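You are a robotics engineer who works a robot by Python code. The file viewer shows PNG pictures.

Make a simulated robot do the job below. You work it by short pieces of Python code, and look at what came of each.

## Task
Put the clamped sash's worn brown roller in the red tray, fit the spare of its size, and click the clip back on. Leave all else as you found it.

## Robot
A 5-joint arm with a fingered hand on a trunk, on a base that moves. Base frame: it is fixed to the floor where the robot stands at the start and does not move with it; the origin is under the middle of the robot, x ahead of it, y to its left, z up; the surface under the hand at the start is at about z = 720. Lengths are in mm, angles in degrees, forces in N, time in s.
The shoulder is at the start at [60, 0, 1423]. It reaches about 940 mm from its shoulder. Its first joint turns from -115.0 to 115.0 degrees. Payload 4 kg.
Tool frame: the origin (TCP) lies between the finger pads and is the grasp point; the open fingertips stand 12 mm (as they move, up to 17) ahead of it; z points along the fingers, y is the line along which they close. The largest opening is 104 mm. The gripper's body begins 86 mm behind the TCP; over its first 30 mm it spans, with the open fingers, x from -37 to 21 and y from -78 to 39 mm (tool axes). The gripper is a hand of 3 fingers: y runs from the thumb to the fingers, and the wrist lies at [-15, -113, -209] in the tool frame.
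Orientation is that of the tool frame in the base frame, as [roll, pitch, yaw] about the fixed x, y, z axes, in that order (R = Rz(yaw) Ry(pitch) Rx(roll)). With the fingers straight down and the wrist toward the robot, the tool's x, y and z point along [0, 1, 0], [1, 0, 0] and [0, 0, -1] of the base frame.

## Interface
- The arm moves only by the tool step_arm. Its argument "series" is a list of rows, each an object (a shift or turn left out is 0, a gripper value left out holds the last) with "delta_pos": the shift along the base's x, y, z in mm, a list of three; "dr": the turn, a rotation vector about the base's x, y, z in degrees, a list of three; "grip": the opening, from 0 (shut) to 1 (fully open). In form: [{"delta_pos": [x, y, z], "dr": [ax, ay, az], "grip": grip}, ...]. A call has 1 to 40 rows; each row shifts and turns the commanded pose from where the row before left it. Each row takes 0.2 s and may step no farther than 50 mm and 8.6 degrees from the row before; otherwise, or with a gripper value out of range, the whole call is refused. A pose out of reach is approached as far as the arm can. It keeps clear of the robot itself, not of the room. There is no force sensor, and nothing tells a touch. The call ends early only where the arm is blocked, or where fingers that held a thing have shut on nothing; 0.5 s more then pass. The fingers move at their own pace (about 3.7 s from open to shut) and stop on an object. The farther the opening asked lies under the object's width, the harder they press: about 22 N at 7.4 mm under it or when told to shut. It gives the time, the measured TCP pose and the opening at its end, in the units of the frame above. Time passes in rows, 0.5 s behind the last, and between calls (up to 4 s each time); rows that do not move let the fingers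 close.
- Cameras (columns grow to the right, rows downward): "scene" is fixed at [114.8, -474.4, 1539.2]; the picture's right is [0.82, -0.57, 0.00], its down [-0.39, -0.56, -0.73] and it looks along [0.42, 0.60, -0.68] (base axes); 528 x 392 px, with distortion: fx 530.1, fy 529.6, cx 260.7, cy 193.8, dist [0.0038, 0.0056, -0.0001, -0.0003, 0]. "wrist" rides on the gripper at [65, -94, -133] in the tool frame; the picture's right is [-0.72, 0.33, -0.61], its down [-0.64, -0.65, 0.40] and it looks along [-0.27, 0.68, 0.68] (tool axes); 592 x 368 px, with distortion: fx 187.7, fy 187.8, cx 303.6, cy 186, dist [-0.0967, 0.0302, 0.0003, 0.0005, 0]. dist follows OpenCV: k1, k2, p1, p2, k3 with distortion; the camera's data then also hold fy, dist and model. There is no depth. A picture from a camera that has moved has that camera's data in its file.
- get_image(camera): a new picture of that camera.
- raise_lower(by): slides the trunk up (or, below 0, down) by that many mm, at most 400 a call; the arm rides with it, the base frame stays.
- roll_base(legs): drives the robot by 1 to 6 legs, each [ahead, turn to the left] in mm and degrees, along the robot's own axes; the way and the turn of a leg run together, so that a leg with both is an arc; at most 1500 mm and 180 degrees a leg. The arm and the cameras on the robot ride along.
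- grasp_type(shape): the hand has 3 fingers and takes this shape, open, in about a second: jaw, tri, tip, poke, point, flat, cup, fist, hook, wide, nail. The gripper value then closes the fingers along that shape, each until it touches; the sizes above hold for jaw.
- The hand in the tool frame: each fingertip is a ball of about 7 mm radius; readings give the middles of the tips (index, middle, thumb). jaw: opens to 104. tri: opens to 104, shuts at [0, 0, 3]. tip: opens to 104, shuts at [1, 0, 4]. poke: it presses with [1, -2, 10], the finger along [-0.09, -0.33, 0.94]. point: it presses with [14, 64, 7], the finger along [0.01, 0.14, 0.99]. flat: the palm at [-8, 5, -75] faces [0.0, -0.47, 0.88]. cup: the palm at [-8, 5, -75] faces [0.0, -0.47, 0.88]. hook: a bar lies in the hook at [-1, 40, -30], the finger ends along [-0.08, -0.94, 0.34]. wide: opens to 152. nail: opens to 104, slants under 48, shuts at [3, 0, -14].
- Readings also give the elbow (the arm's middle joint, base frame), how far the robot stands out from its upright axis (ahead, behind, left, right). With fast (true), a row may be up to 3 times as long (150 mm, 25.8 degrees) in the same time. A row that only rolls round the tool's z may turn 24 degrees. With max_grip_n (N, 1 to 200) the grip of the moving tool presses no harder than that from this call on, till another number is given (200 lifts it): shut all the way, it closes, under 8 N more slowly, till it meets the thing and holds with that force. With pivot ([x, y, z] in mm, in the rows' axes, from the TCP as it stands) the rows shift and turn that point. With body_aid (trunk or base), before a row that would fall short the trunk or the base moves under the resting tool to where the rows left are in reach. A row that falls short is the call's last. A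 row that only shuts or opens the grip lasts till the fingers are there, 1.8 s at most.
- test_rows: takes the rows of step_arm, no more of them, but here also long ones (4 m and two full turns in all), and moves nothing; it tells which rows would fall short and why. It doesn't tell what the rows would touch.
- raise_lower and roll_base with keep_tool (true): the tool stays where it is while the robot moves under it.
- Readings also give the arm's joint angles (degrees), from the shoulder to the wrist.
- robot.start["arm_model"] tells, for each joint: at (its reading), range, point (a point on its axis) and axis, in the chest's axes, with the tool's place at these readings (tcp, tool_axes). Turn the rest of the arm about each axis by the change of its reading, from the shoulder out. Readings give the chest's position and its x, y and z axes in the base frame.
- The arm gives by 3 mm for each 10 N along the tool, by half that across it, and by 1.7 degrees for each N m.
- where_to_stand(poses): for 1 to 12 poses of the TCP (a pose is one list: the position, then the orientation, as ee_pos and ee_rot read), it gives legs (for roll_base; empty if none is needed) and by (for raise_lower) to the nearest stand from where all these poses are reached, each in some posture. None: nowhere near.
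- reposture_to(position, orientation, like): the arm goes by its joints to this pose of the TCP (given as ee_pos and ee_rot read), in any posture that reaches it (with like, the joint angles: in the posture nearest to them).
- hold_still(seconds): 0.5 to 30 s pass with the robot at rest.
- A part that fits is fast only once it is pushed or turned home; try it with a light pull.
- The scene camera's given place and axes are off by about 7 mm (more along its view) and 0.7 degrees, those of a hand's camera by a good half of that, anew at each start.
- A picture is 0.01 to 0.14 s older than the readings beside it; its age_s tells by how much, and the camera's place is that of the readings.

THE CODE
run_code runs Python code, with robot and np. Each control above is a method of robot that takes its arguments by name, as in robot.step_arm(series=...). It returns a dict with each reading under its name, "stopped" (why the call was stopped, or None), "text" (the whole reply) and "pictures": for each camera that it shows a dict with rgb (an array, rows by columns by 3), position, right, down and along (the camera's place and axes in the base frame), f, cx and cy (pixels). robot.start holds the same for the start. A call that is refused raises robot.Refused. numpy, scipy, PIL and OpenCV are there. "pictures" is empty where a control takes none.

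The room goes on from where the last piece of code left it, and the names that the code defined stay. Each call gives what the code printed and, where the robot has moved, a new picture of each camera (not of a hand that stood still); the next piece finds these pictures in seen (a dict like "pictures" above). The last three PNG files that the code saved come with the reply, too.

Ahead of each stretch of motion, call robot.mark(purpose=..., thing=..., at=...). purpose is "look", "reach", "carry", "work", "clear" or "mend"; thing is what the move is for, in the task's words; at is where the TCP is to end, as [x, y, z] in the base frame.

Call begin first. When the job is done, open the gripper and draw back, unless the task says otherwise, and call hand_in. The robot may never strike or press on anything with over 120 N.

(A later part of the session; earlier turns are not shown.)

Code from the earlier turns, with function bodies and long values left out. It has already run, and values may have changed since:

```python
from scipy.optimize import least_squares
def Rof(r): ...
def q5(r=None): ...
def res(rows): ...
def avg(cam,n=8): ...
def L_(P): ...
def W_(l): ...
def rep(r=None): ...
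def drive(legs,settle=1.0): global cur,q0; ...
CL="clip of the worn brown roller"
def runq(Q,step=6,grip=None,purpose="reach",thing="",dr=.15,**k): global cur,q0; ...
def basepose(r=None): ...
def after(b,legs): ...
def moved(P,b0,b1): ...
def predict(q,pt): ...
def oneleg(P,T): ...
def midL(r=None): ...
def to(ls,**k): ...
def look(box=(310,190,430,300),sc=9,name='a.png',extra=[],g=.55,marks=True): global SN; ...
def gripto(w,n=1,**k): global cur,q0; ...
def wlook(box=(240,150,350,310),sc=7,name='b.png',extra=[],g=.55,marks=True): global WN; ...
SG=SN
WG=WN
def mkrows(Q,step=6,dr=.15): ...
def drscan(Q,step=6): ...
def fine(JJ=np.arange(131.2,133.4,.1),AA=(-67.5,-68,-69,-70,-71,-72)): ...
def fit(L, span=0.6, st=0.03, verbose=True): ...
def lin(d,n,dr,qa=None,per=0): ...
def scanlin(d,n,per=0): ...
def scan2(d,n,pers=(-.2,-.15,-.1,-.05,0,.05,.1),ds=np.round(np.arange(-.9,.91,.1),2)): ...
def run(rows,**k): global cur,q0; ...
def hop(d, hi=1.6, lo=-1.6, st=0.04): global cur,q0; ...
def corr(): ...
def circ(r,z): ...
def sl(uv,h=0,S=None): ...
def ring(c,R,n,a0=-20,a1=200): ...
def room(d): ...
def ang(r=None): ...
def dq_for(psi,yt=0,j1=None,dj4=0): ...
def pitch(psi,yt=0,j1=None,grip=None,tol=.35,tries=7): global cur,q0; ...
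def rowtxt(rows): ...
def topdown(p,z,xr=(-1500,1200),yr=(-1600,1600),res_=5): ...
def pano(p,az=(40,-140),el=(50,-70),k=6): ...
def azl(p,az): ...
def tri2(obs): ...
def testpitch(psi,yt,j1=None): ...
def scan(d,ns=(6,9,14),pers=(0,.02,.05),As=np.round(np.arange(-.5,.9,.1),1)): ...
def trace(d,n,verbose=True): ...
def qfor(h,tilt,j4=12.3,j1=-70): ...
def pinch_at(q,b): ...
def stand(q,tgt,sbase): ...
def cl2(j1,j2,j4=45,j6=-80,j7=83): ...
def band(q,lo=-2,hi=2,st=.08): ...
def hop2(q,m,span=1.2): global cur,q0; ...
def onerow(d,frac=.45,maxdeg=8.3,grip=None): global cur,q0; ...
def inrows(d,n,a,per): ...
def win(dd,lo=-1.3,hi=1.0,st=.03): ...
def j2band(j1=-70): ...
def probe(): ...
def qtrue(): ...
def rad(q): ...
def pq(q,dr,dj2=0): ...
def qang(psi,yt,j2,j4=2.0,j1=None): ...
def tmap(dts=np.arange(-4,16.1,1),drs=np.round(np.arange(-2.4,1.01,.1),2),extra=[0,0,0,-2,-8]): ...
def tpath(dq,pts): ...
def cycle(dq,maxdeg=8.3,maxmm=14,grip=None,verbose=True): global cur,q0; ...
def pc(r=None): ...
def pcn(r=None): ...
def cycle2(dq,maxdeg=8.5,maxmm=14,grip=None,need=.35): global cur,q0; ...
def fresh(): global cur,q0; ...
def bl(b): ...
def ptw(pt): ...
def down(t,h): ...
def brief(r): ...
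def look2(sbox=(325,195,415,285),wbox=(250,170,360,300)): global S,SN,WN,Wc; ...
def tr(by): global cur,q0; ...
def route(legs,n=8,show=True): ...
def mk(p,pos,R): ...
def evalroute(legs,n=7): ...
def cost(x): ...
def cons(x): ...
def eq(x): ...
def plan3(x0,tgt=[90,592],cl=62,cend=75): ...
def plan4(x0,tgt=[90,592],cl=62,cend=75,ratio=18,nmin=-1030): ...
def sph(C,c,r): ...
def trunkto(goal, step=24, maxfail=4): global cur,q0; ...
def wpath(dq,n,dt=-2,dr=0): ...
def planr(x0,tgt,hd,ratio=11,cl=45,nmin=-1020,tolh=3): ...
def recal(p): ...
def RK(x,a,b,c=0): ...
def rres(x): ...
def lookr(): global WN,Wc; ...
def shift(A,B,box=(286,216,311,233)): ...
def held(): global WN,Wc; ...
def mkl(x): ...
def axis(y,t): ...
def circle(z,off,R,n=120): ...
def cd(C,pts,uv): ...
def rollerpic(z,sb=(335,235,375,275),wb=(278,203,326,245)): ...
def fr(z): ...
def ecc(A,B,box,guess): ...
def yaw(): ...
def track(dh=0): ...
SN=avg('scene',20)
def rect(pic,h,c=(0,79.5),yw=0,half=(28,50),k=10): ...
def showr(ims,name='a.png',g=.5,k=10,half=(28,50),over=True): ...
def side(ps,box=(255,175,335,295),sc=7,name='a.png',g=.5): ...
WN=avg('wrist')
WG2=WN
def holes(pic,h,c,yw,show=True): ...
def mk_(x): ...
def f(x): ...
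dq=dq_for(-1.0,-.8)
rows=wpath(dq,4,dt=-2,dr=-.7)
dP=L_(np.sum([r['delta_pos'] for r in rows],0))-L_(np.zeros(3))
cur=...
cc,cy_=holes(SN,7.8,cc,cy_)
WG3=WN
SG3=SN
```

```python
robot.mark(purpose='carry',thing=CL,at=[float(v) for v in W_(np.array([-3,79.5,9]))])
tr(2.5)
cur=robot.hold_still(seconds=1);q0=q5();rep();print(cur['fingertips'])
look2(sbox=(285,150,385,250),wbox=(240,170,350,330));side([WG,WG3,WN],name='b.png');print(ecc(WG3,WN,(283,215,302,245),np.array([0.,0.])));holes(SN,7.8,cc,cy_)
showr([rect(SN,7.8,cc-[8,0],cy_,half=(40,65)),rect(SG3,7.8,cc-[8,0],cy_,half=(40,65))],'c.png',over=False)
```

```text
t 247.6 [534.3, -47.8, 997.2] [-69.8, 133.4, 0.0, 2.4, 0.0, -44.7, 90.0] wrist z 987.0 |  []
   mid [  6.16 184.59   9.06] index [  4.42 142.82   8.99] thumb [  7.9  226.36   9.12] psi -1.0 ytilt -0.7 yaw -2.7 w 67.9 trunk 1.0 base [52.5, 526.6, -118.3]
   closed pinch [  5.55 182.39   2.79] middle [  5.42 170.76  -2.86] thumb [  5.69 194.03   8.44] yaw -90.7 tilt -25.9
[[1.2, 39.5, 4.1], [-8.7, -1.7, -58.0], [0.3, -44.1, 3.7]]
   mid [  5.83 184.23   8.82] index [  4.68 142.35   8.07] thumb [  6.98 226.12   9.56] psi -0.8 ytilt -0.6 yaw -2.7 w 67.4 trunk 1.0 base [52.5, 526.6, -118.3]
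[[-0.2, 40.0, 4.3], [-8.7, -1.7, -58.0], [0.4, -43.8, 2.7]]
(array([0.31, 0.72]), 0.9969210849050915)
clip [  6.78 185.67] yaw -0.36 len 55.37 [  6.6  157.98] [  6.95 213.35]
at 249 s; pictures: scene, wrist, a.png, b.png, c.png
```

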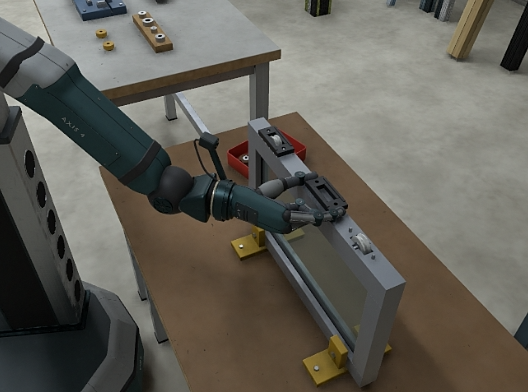

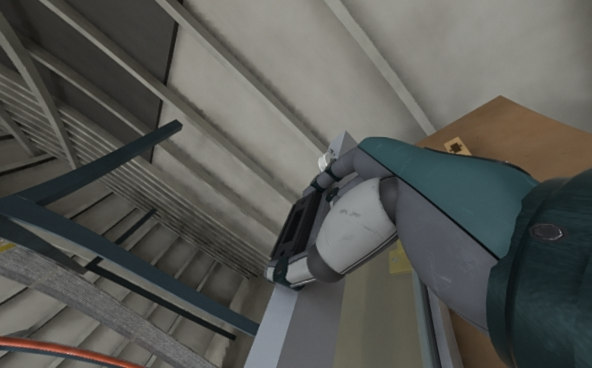

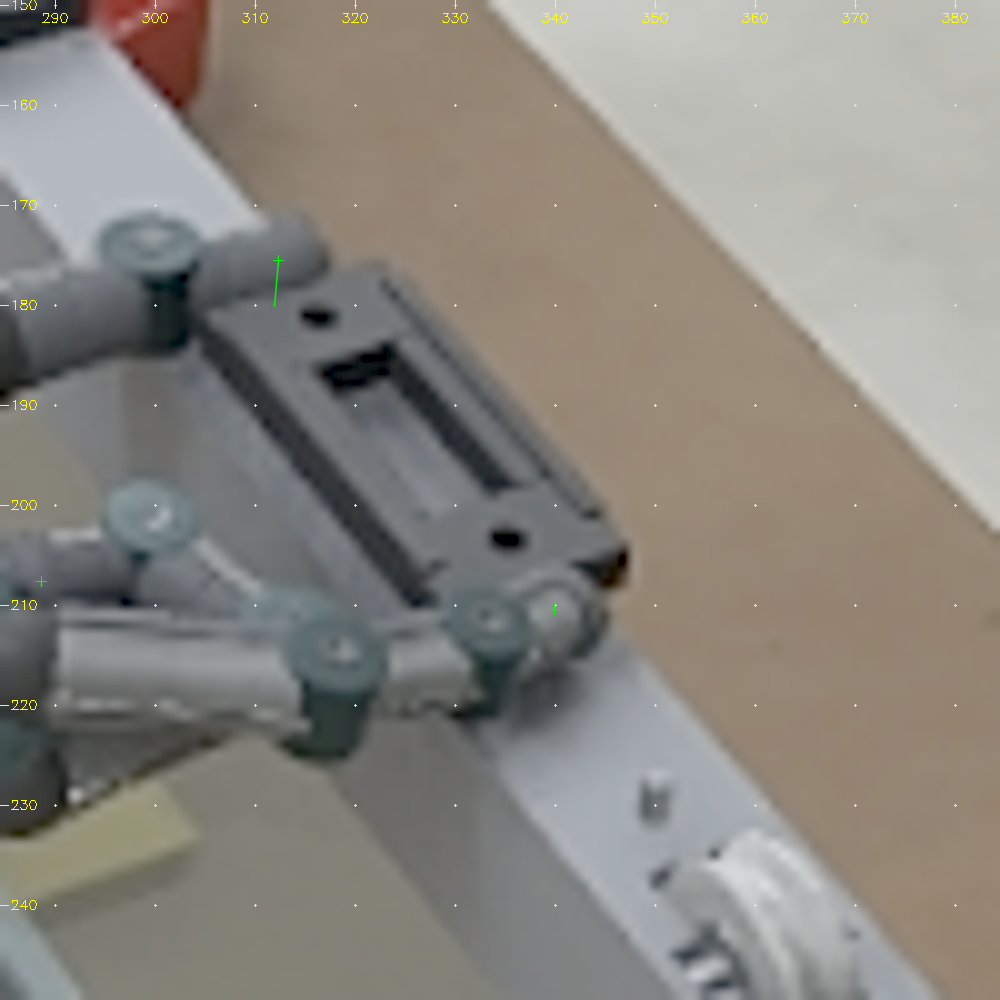

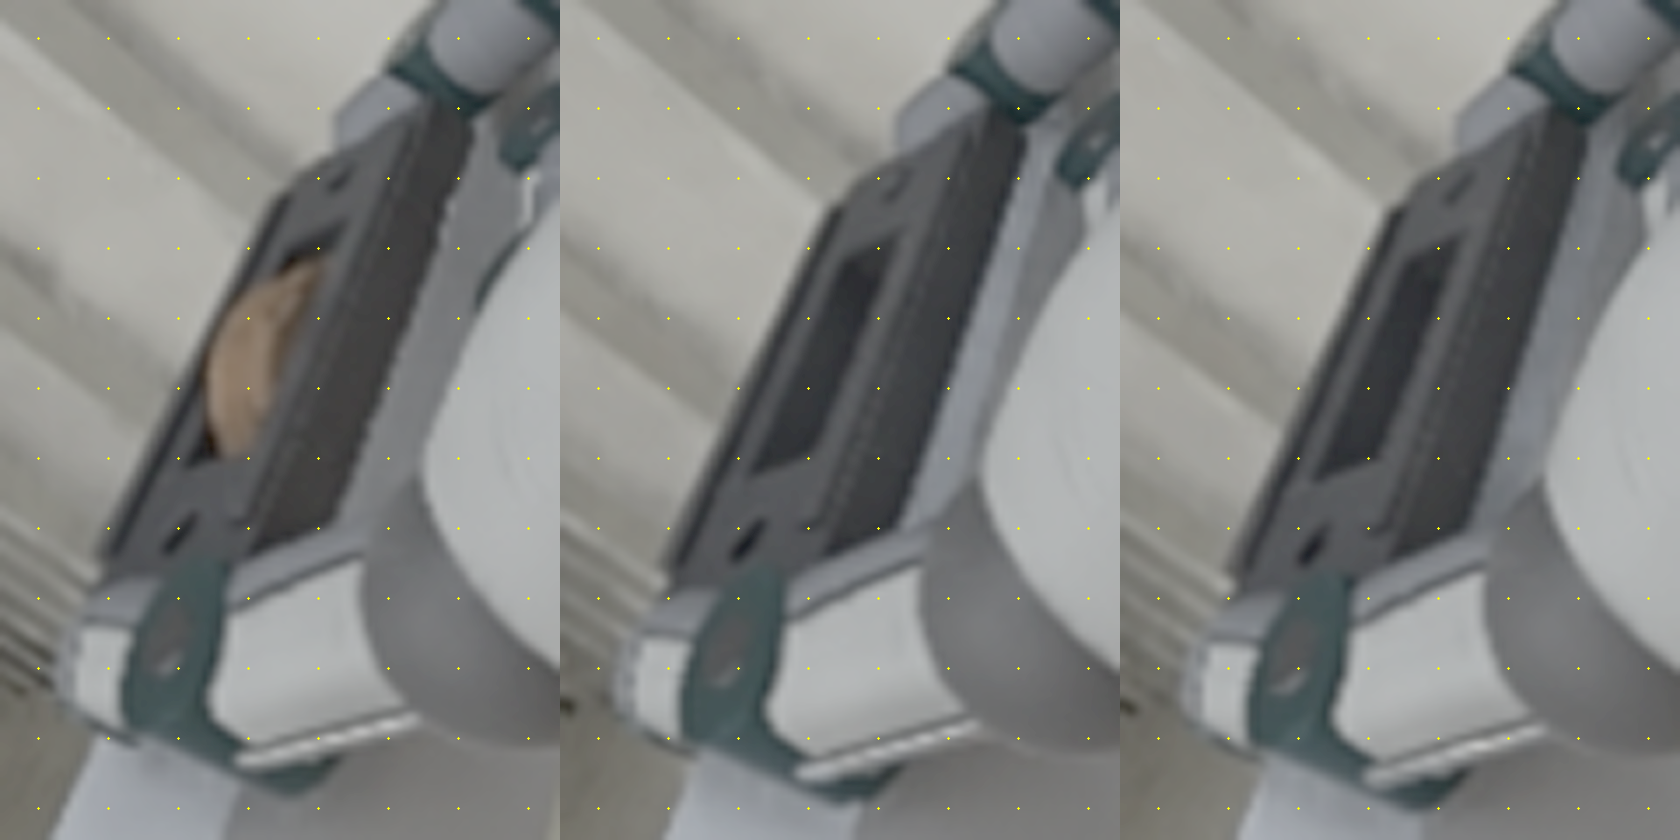

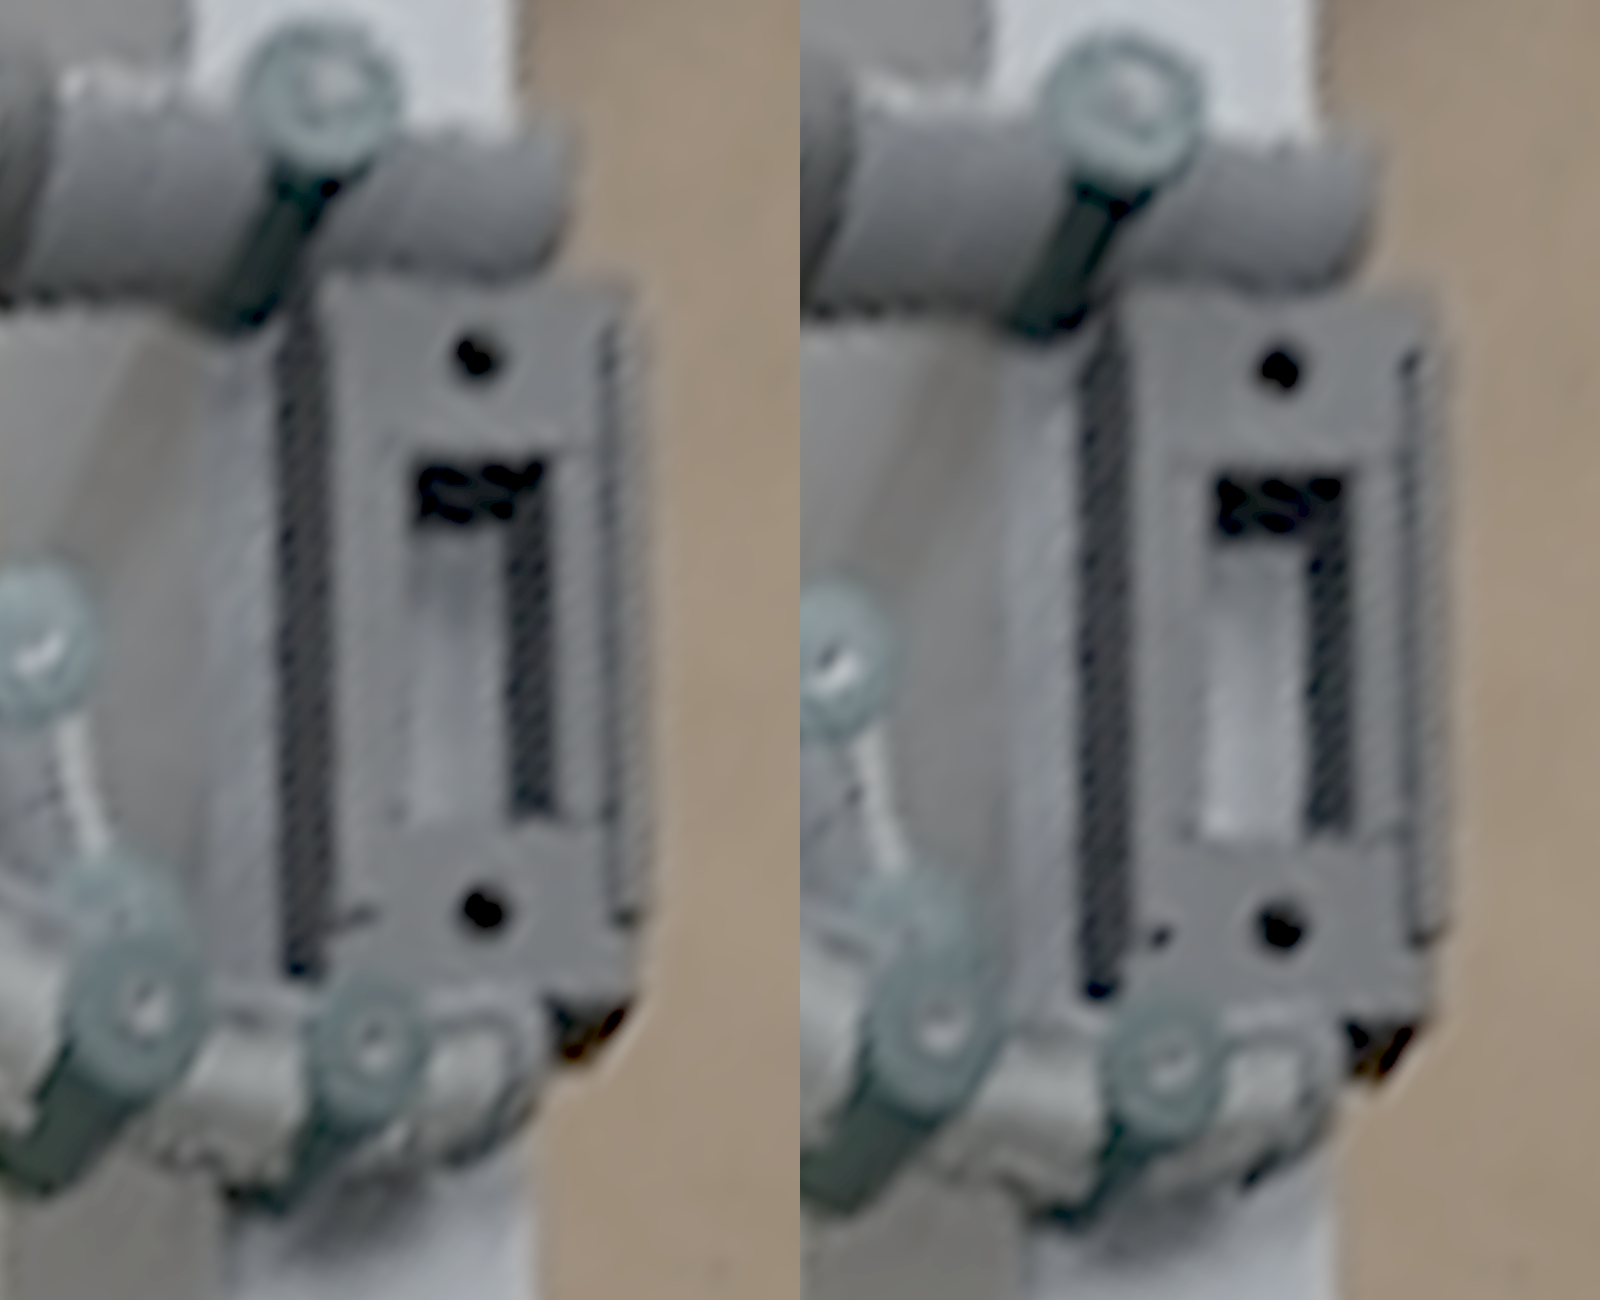

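```python
WH=WN
dq=dq_for(4.0,-.7);rows=wpath(dq,5,dt=-1.5,dr=-.7);print(dq,res(rows));dP=L_(np.sum([r['delta_pos'] for r in rows],0))-L_(np.zeros(3));print(dP,midL()+dP)
if res(rows)=='OK': run(rows)
print(cur['fingertips'])
look2(sbox=(285,150,385,250),wbox=(240,170,350,330));side([WG3,WH,WN],name='b.png');print(ecc(WH,WN,(283,215,302,245),np.array([0.,0.])))
hh=midL()[2]-.6;holes(SN,hh,midL()[:2],cy_)
```

```text
[ 0.    0.    0.   -3.77  2.98] OK
[-2.74  1.19 16.71] [  3.09 185.43  25.52]
t 249.2 [534.4, -47.8, 997.7] [-69.8, 133.4, 0.0, 2.4, 0.0, -44.8, 90.0] wrist z 986.7 | stopped in row 1: the arm was blocked []
   mid [  5.83 184.23   8.92] index [  4.68 142.35   8.17] thumb [  6.98 226.12   9.66] psi -0.8 ytilt -0.6 yaw -2.7 w 67.4 trunk 1.0 base [52.5, 526.6, -118.3]
[[-0.2, 40.0, 4.3], [-8.7, -1.7, -58.0], [0.4, -43.8, 2.7]]
(array([-0.  ,  0.02]), 0.999882821521552)
clip [  6.49 185.21] yaw -0.39 len 55.32 [  6.3  157.55] [  6.67 212.86]
at 249 s; pictures: scene, wrist, a.png, b.png
```

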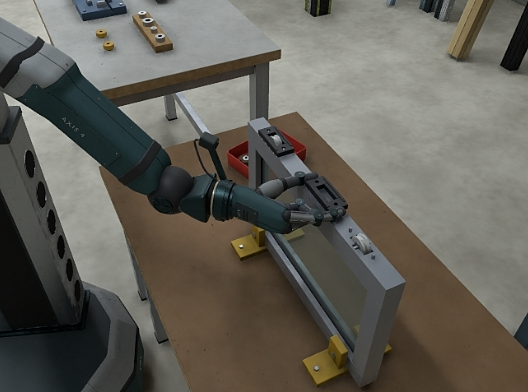

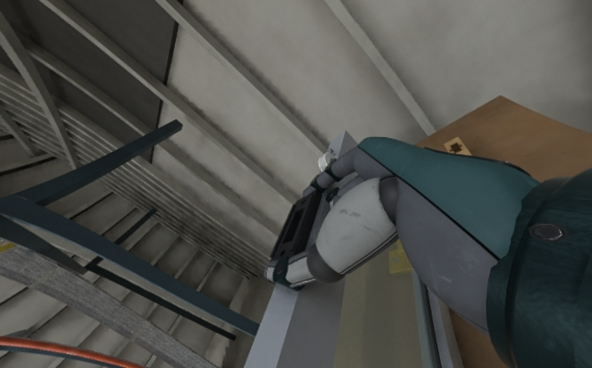

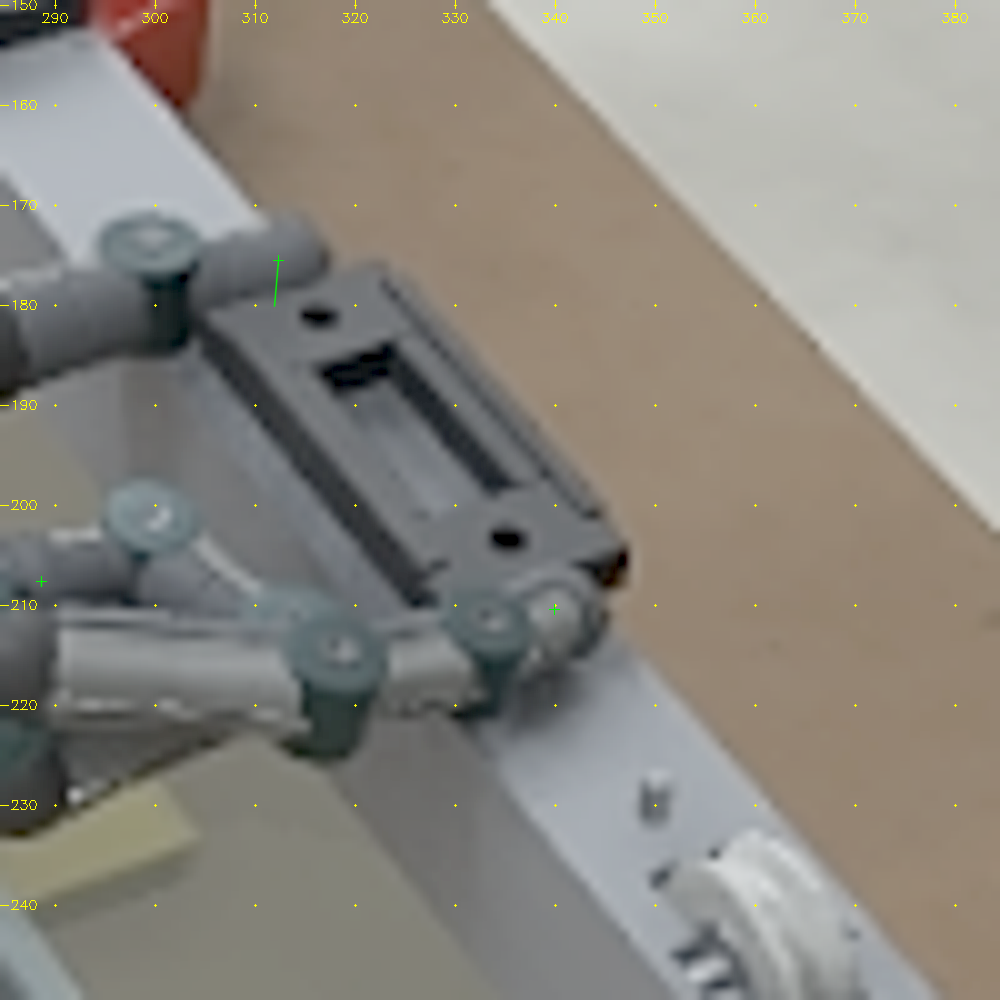

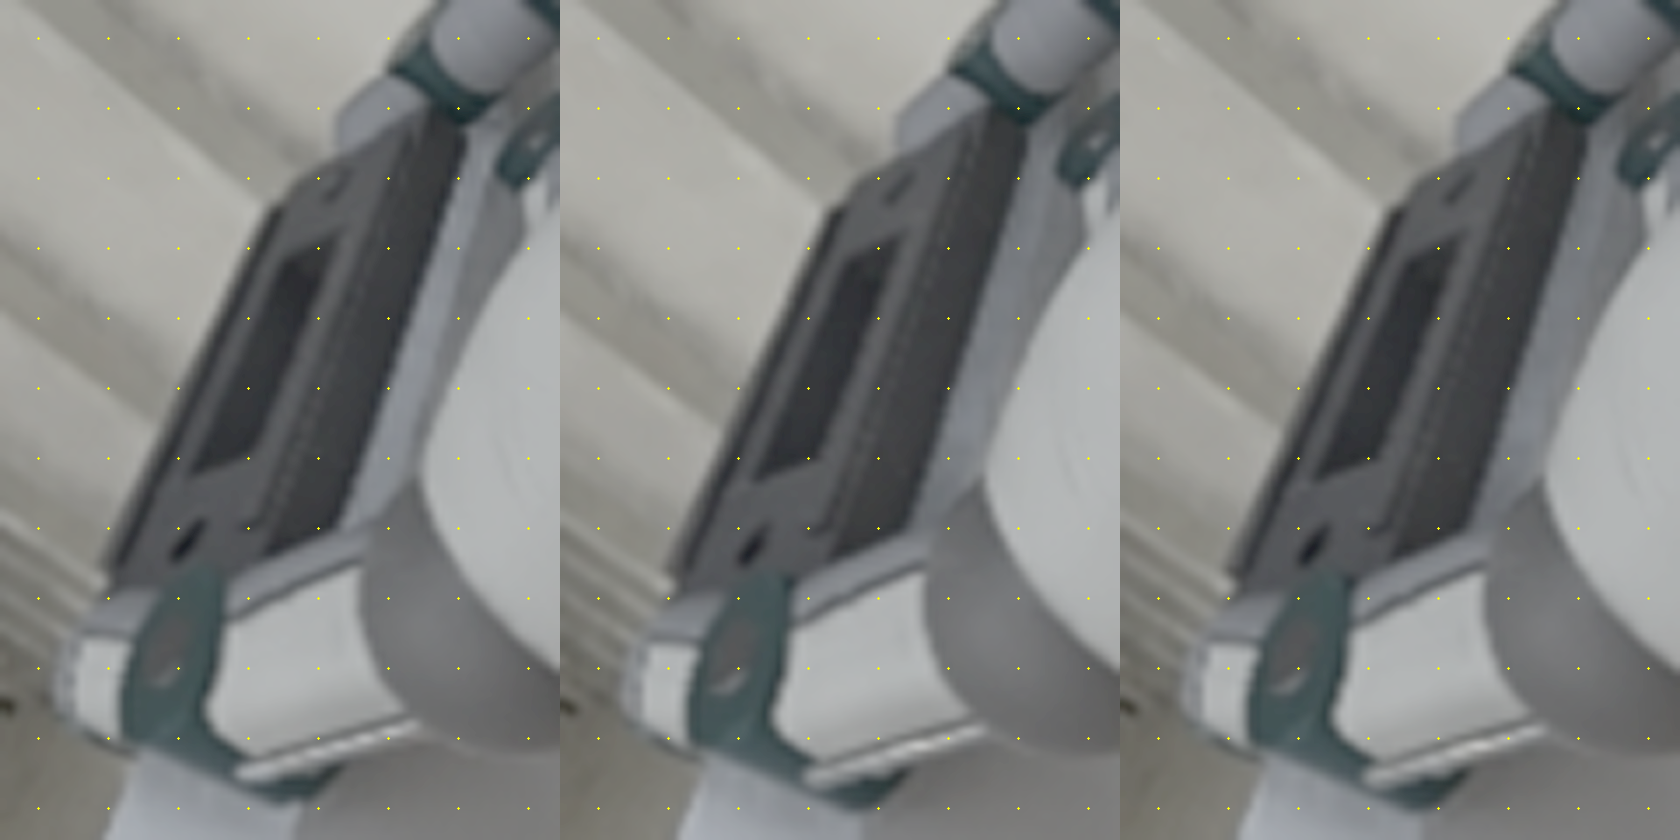

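```python
print(cur['text'][:900])
for dt,dr,n in [(-2,-.7,4),(-2,-.3,4),(-2,0,4),(-3,-.7,4),(-3,-.3,3)]:
    rows=wpath(dq_for(4.2,-.7),n,dt=dt,dr=dr);print(dt,dr,n,res(rows))
```

```text
time: 249.2
ee_pos: [534.4, -47.8, 997.7]
ee_rot: [-143.7, -89.0, -47.8]
gripper_width: 67.4
shape: tip
fingertips: [[-0.2, 40.0, 4.3], [-8.7, -1.7, -58.0], [0.4, -43.8, 2.7]]
joint angles: [-69.8, 133.4, 0.0, 2.4, 0.0, -44.8, 90.0]
elbow: [166.6, 312.6, 1214.4]
joints allow a turn about the tool's z of: [0.0, 0.0]
trunk travel left (down, up): [-989.0, 1.0]
robot x, y, heading: [52.5, 526.6, -118.3]
stands out: [345.0, 286.0, 724.0, 326.0]
chest position: [53.7, 529.5, 1475.3]
chest axes: [[-0.4744, -0.8803, 0.0], [0.8803, -0.4744, -0.0002], [0.0002, -0.0001, 1.0]]
stopped in row 1: the arm was blocked; the commanded pose is now the measured one
-2 -0.7 4 OK
-2 -0.3 4 OK
-2 0 4 ('4', '4.0')
-3 -0.7 4 ('3, 4', '4.0')
-3 -0.3 3 ('2, 3', '3.0')
at 249 s; pictures: scene, wrist
```

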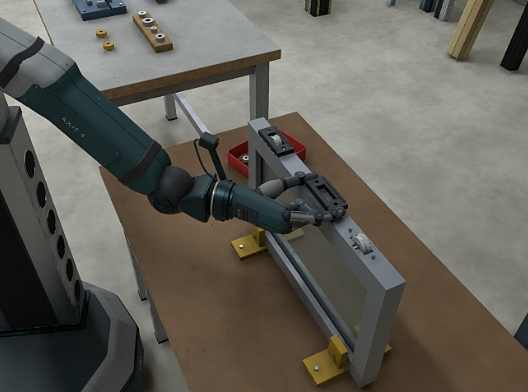

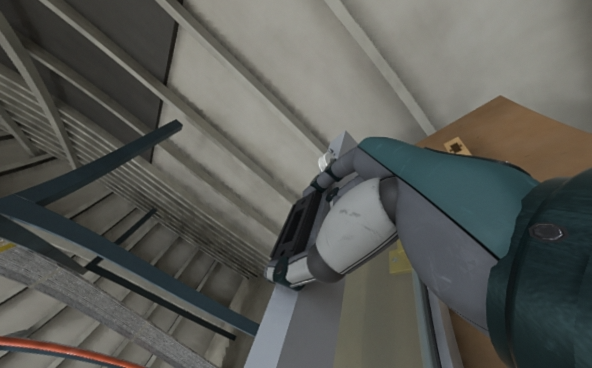

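```python
rows=wpath(dq_for(4.2,-.7),4,dt=-2,dr=-.7)
if res(rows)=='OK': run(rows)
print(cur['fingertips'])
look2(sbox=(285,150,385,250),wbox=(240,170,350,330));side([WG3,WH,WN],name='b.png');print(ecc(WH,WN,(283,215,302,245),np.array([0.,0.])))
hh=midL()[2]-.6;holes(SN,hh,midL()[:2],cy_)
```

```text
t 250.2 [532.7, -47.3, 1008.0] [-69.8, 133.6, 0.0, 2.3, 0.0, -47.4, 92.1] wrist z 985.6 |  ["rm can: row 4 (row 4: the arm would meet the robot's body; short by 4.0 mm and 1.0 degrees)"]
   mid [  4.22 184.6   19.63] index [  2.87 142.58  18.54] thumb [  5.56 226.62  20.72] psi 2.5 ytilt -0.8 yaw -2.8 w 66.8 trunk 1.0 base [52.5, 526.6, -118.3]
[[-0.2, 40.0, 4.3], [-8.7, -1.7, -58.0], [0.8, -44.1, 3.0]]
(array([ 0.3 , -0.42]), 0.9966451838427137)
clip [  4.9  186.44] yaw -0.79 len 55.76 [  4.52 158.56] [  5.29 214.32]
at 250 s; pictures: scene, wrist, a.png, b.png
```

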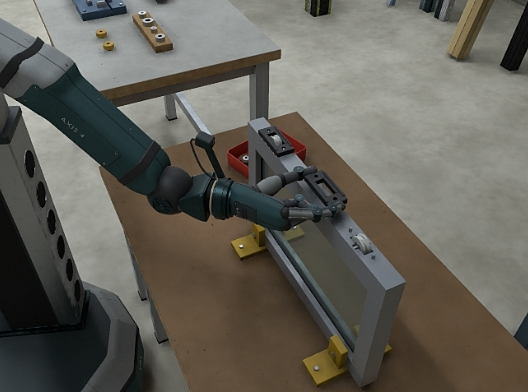

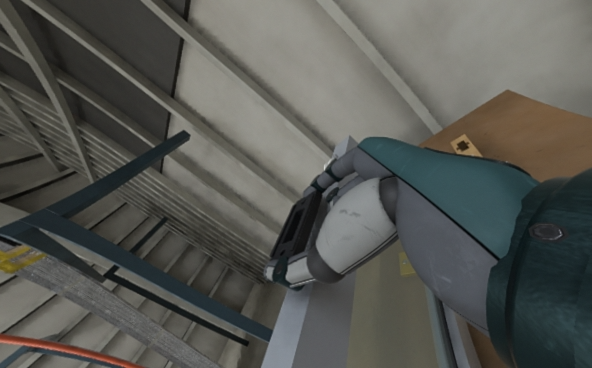

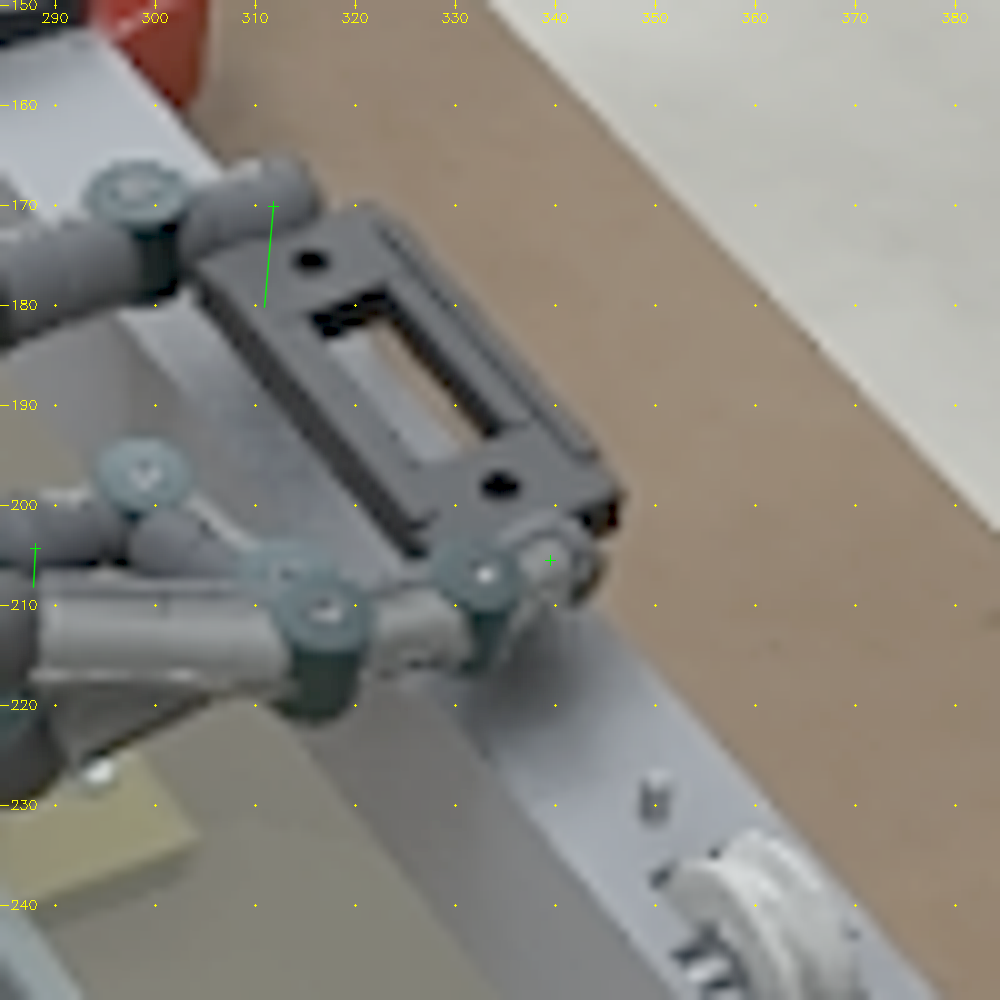

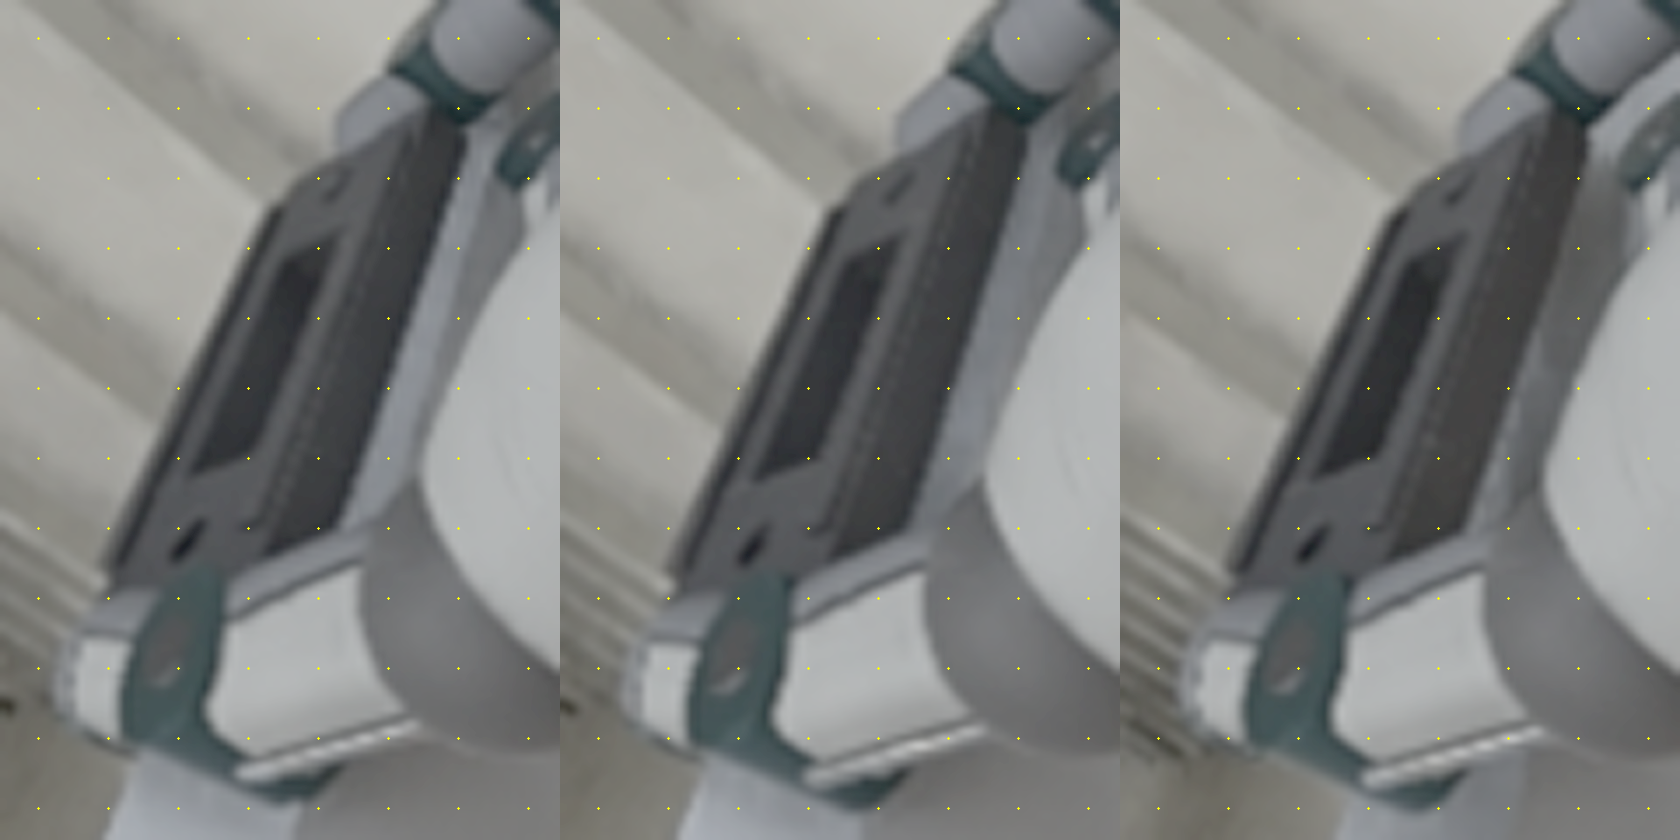

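```python
for dt in (-1,0,1,2,3):
  print(dt,[(dr,res(wpath(dq_for(3.8,-.7),3,dt=dt,dr=dr))) for dr in (-1.2,-.9,-.6,-.3,0,.3)])
# plan of the way back
b0=basepose();Pc=W_(np.array([4.5,185.7,20]));Tc=W_(np.array([.25,79.5,20]));print(bl(b0))
for a in (-5.9,-11.8):
  def mk_(x): return [[x[0],0]]+[[0,-5.9]]*int(round(a/-5.9))+[[x[1],0],[0,-a+.7],[x[2],0]]
  def f(x): return np.r_[(moved(Pc,b0,after(b0,mk_(x)))-Tc)[:2],x[0]*.01]
  x=least_squares(f,[50,-50,0]).x;print(np.round(mk_(x),1).tolist());o=route(mk_(x),1)
```

```text
-1 [(-1.2, 'OK'), (-0.9, 'OK'), (-0.6, 'OK'), (-0.3, 'OK'), (0, 'OK'), (0.3, 'OK')]
0 [(-1.2, 'OK'), (-0.9, 'OK'), (-0.6, 'OK'), (-0.3, 'OK'), (0, 'OK'), (0.3, 'OK')]
1 [(-1.2, 'OK'), (-0.9, 'OK'), (-0.6, 'OK'), (-0.3, 'OK'), (0, 'OK'), (0.3, 'OK')]
2 [(-1.2, 'OK'), (-0.9, 'OK'), (-0.6, 'OK'), (-0.3, 'OK'), (0, 'OK'), (0.3, 'OK')]
3 [(-1.2, 'OK'), (-0.9, 'OK'), (-0.6, 'OK'), (-0.3, 'OK'), (0, 'OK'), (0.3, 'OK')]
[-562.2   676.02 -109.48]
[[0.0, 0.0], [0.0, -5.9], [-233.0, 0.0], [0.0, 6.6], [341.8, 0.0]]
[-562.  676. -109.] roller [  4. 183.  19.] roller -12 rib 1221 legs 330 996

[-562.  676. -115.] roller [-50. 127.  19.] roller 22 rib 1221 legs 330 996

[-462.  887. -115.] roller [ 50. 338.  19.] thenar -19 rib 1434 legs 303 1176

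[-462.  887. -109.] roller [110. 400.  19.] thenar -6 rib 1434 legs 303 1176

[-572.  563. -109.] roller [-0. 77. 19.] roller -12 rib 1108 legs 363 893

[[-0.0, 0.0], [0.0, -5.9], [0.0, -5.9], [-123.7, 0.0], [0.0, 12.5], [231.2, 0.0]]
[-562.  676. -109.] roller [  4. 183.  19.] roller -12 rib 1221 legs 330 996

[-562.  676. -115.] roller [-50. 127.  19.] roller 22 rib 1221 legs 330 996

[-562.  676. -121.] roller [-109.   78.   19.] thumb 79 rib 1221 legs 330 996

[-498.  782. -121.] roller [-45. 183.  19.] thumb 15 rib 1327 legs 281 1081

[-498.  782. -109.] roller [ 74. 296.  19.] thenar -37 rib 1327 legs 281 1081

[-572.  563. -109.] roller [-0. 77. 19.] roller -12 rib 1108 legs 363 893
at 250 s; pictures: scene, wrist
```

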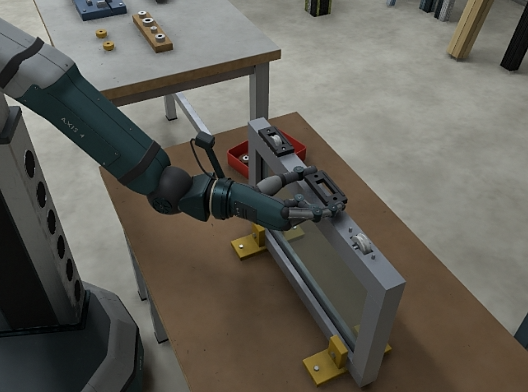

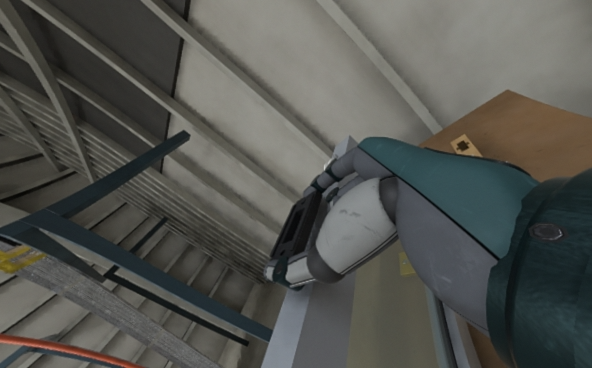

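```python
rows=wpath(dq_for(3.9,-.7),3,dt=0,dr=-.5);print(res(rows))
run(rows)
print(cur['fingertips'])
look2(sbox=(285,150,385,250),wbox=(240,170,350,330));print(ecc(WH,WN,(283,215,302,245),np.array([0.,0.])))
hh=midL()[2]-.6;holes(SN,hh,midL()[:2],cy_)
```

```text
OK
t 251.5 [532.0, -46.7, 1014.1] [-69.8, 133.9, 0.0, 1.7, 0.0, -48.4, 92.7] wrist z 985.7 |  []
   mid [  3.42 185.09  25.81] index [  2.16 143.06  25.04] thumb [  4.68 227.13  26.57] psi 3.9 ytilt -0.4 yaw -2.7 w 66.8 trunk 1.0 base [52.5, 526.6, -118.3]
[[-0.2, 40.0, 4.3], [-8.7, -1.7, -58.0], [0.8, -44.1, 3.0]]
(array([ 0.29, -0.45]), 0.9963471461773254)
clip [  3.85 186.  ] yaw -0.44 len 55.37 [  3.64 158.31] [  4.06 213.68]
at 251 s; pictures: scene, wrist, a.png, b.png
```

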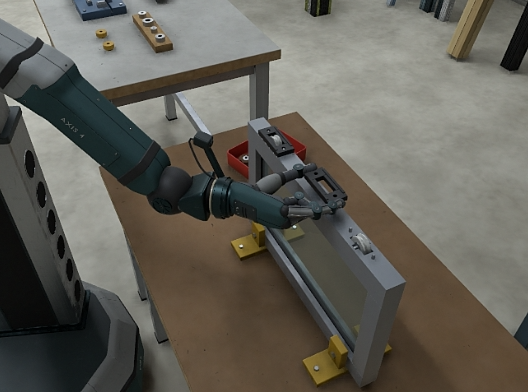

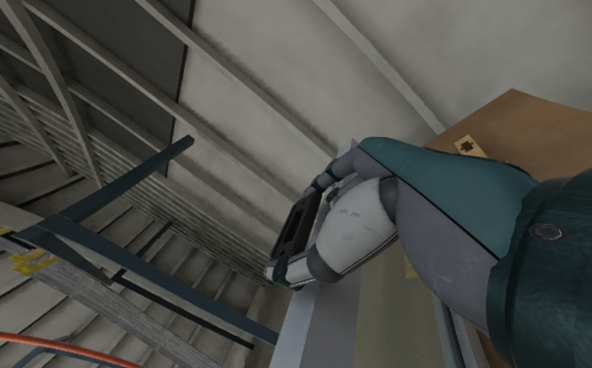

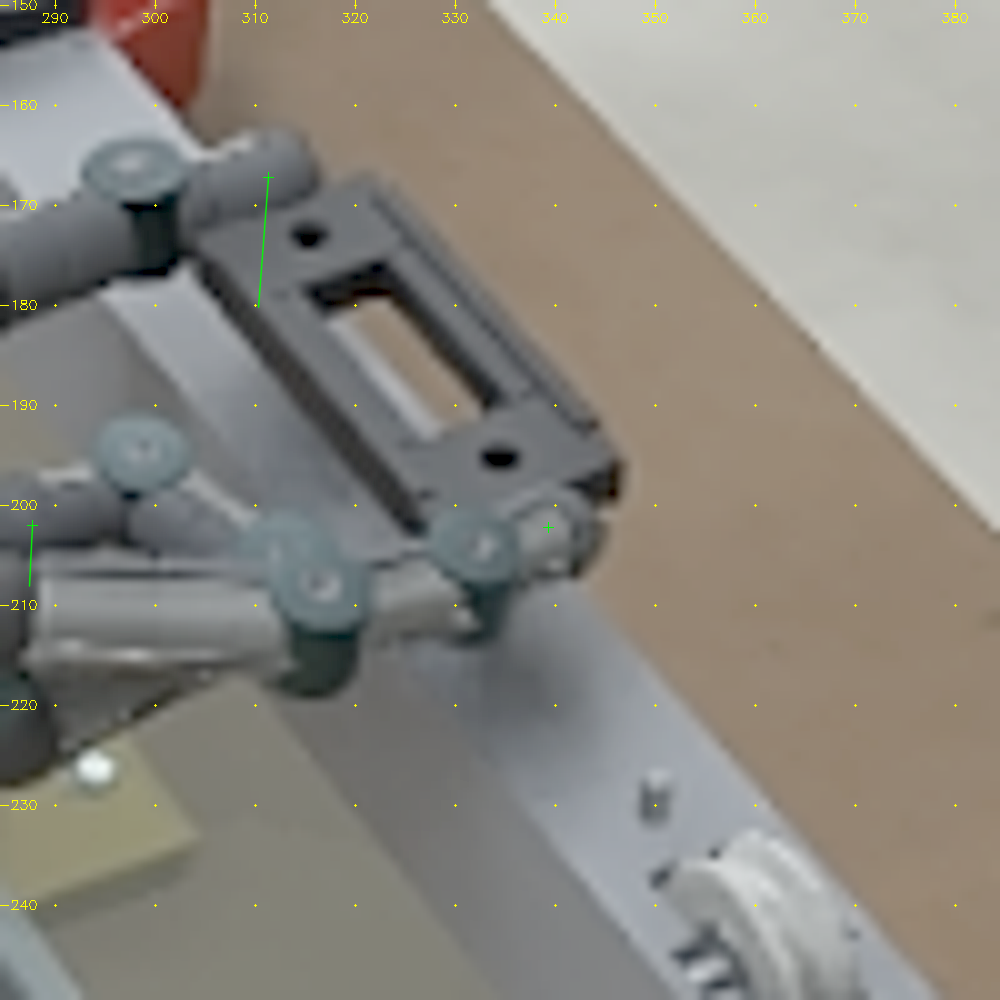

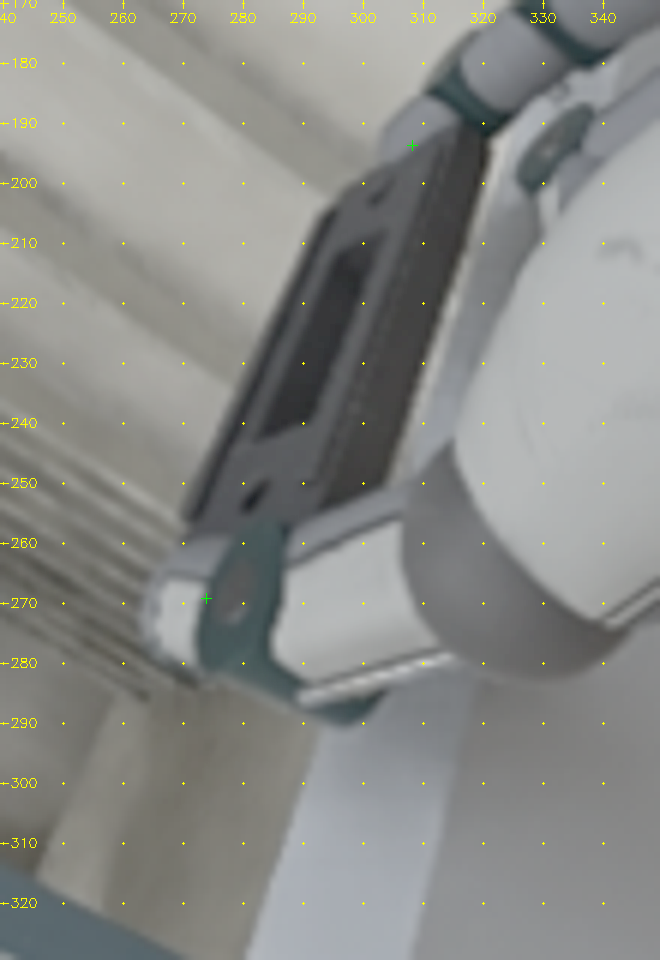

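```python
WH=WN;SH=SN;cH=cur
b0=basepose();Pc=W_(np.array([3.6,185.7,25]));Tc=W_(np.array([.25,79.5,25]))
PCL=Rof(cur).T@(Pc-np.array(cur['ee_pos']))
hdF=b0[2]+.55
def mk_(x): return [[x[0],4.0],[0,-5.9],[0,-5.9],[x[1],0],[0,.55+11.8-4.0]]
def f(x): return (moved(Pc,b0,after(b0,mk_(x)))-Tc)[:2]
x=least_squares(f,[200,-100]).x;legs=mk_(x);print(np.round(legs,1).tolist());o=route(legs,2)
assert min(min(v for k,v in c.items() if k not in('roller','thumb','index')) for _,_,c in o)>3
drive(legs[:3],settle=.5)
WN=avg('wrist');print(ecc(WH,WN,(283,215,302,245),np.array([0.,0.])),cur['fingertips'])
```

```text
[[258.8, 4.0], [0.0, -5.9], [0.0, -5.9], [-152.0, 0.0], [0.0, 8.4]]
[-603.  553. -107.] roller [-21.  81.  25.] roller -7 rib 1100 legs 396 896
[-640.  429. -105.] roller [-42. -23.  25.] thumb 19 rib 979 legs 484 801

[-640.  429. -108.] roller [-66. -53.  25.] thumb 49 rib 979 legs 484 801
[-640.  429. -111.] roller [-91. -82.  25.] thumb 85 rib 979 legs 484 801

[-640.  429. -114.] roller [-118. -109.   25.] thumb 122 rib 979 legs 484 801
[-640.  429. -117.] roller [-147. -135.   25.] thumb 160 rib 979 legs 484 801

[-605.  497. -117.] roller [-112.  -68.   25.] thumb 93 rib 1044 legs 420 845
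[-570.  564. -117.] roller [-77.  -0.  25.] roller 49 rib 1110 legs 361 894

[-570.  564. -113.] roller [-37.  37.  25.] roller 9 rib 1110 legs 361 894
[-570.  564. -109.] roller [-0. 77. 25.] roller -12 rib 1110 legs 361 894

t 254.5 [335.3, -339.9, 1015.4] [-69.8, 133.5, 0.0, 2.4, 0.0, -48.7, 92.7] wrist z 986.7 |  []
   mid [-145.57 -135.36   26.92] index [-152.52 -176.83   26.06] thumb [-138.62  -93.89   27.77] psi 4.0 ytilt -0.5 yaw -10.5 w 66.8 trunk 1.0 base [-64.2, 299.1, -126.1]
(array([ 0.44, -0.8 ]), 0.96719565272229) [[-0.2, 40.0, 4.3], [-8.7, -1.7, -58.0], [0.8, -44.1, 3.0]]
at 255 s; pictures: scene, wrist
```

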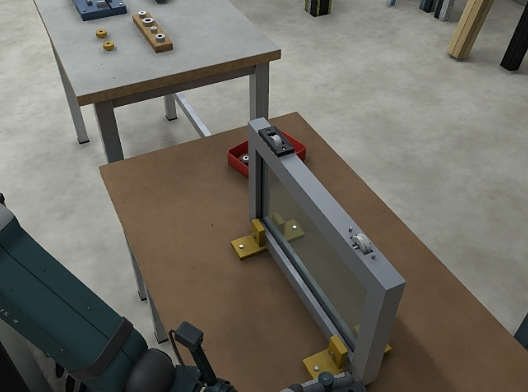

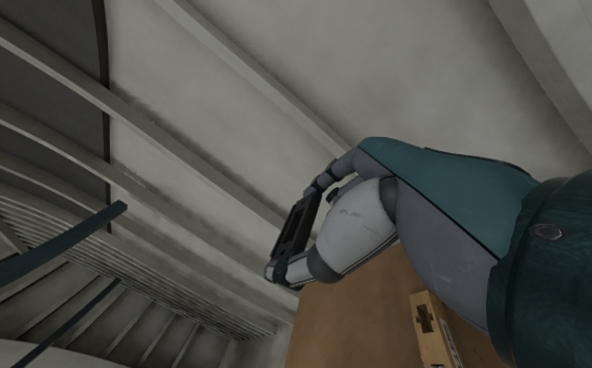

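```python
SROL=avg('scene',20)
def clipw(): return np.array(cur['ee_pos'])+Rof(cur)@PCL
b0=basepose();Pc=clipw()
def mk_(x): return [[x[0],0],[0,x[1]]]
def f(x): return (moved(Pc,b0,after(b0,mk_(x)))-Tc)[:2]
x=least_squares(f,[-150,8]).x;print(x,b0[2]+x[1],hdF)
drive([[x[0],0],[0,x[1]-.6]],settle=1)
print(L_(clipw()))
look2(sbox=(310,185,410,285),wbox=(240,160,350,320));print(ecc(WH,WN,(283,215,302,245),np.array([0.,0.])))
try: c_,y_=holes(SN,L_(clipw())[2],L_(clipw())[:2],0)
except Exception as e: print(e)
```

```text
[-158.8     7.84] -118.26234405514148 -117.77054678539014
t 257.2 [508.2, -154.6, 1015.6] [-69.8, 133.6, 0.0, 2.0, 0.0, -48.6, 92.7] wrist z 986.7 |  []
   mid [-5.65 75.56 26.71] index [-7.34 33.54 25.91] thumb [ -3.95 117.57  27.52] psi 4.0 ytilt -0.5 yaw -3.3 w 66.8 trunk 1.0 base [35.4, 424.3, -119.1]
[-5.46 76.16 25.91]
(array([-0.28,  0.76]), 0.9923941149973114)
clip [-5.25 75.48] yaw -1.06 len 55.70 [-5.77 47.64] [ -4.74 103.32]
at 258 s; pictures: scene, wrist, a.png, b.png
```

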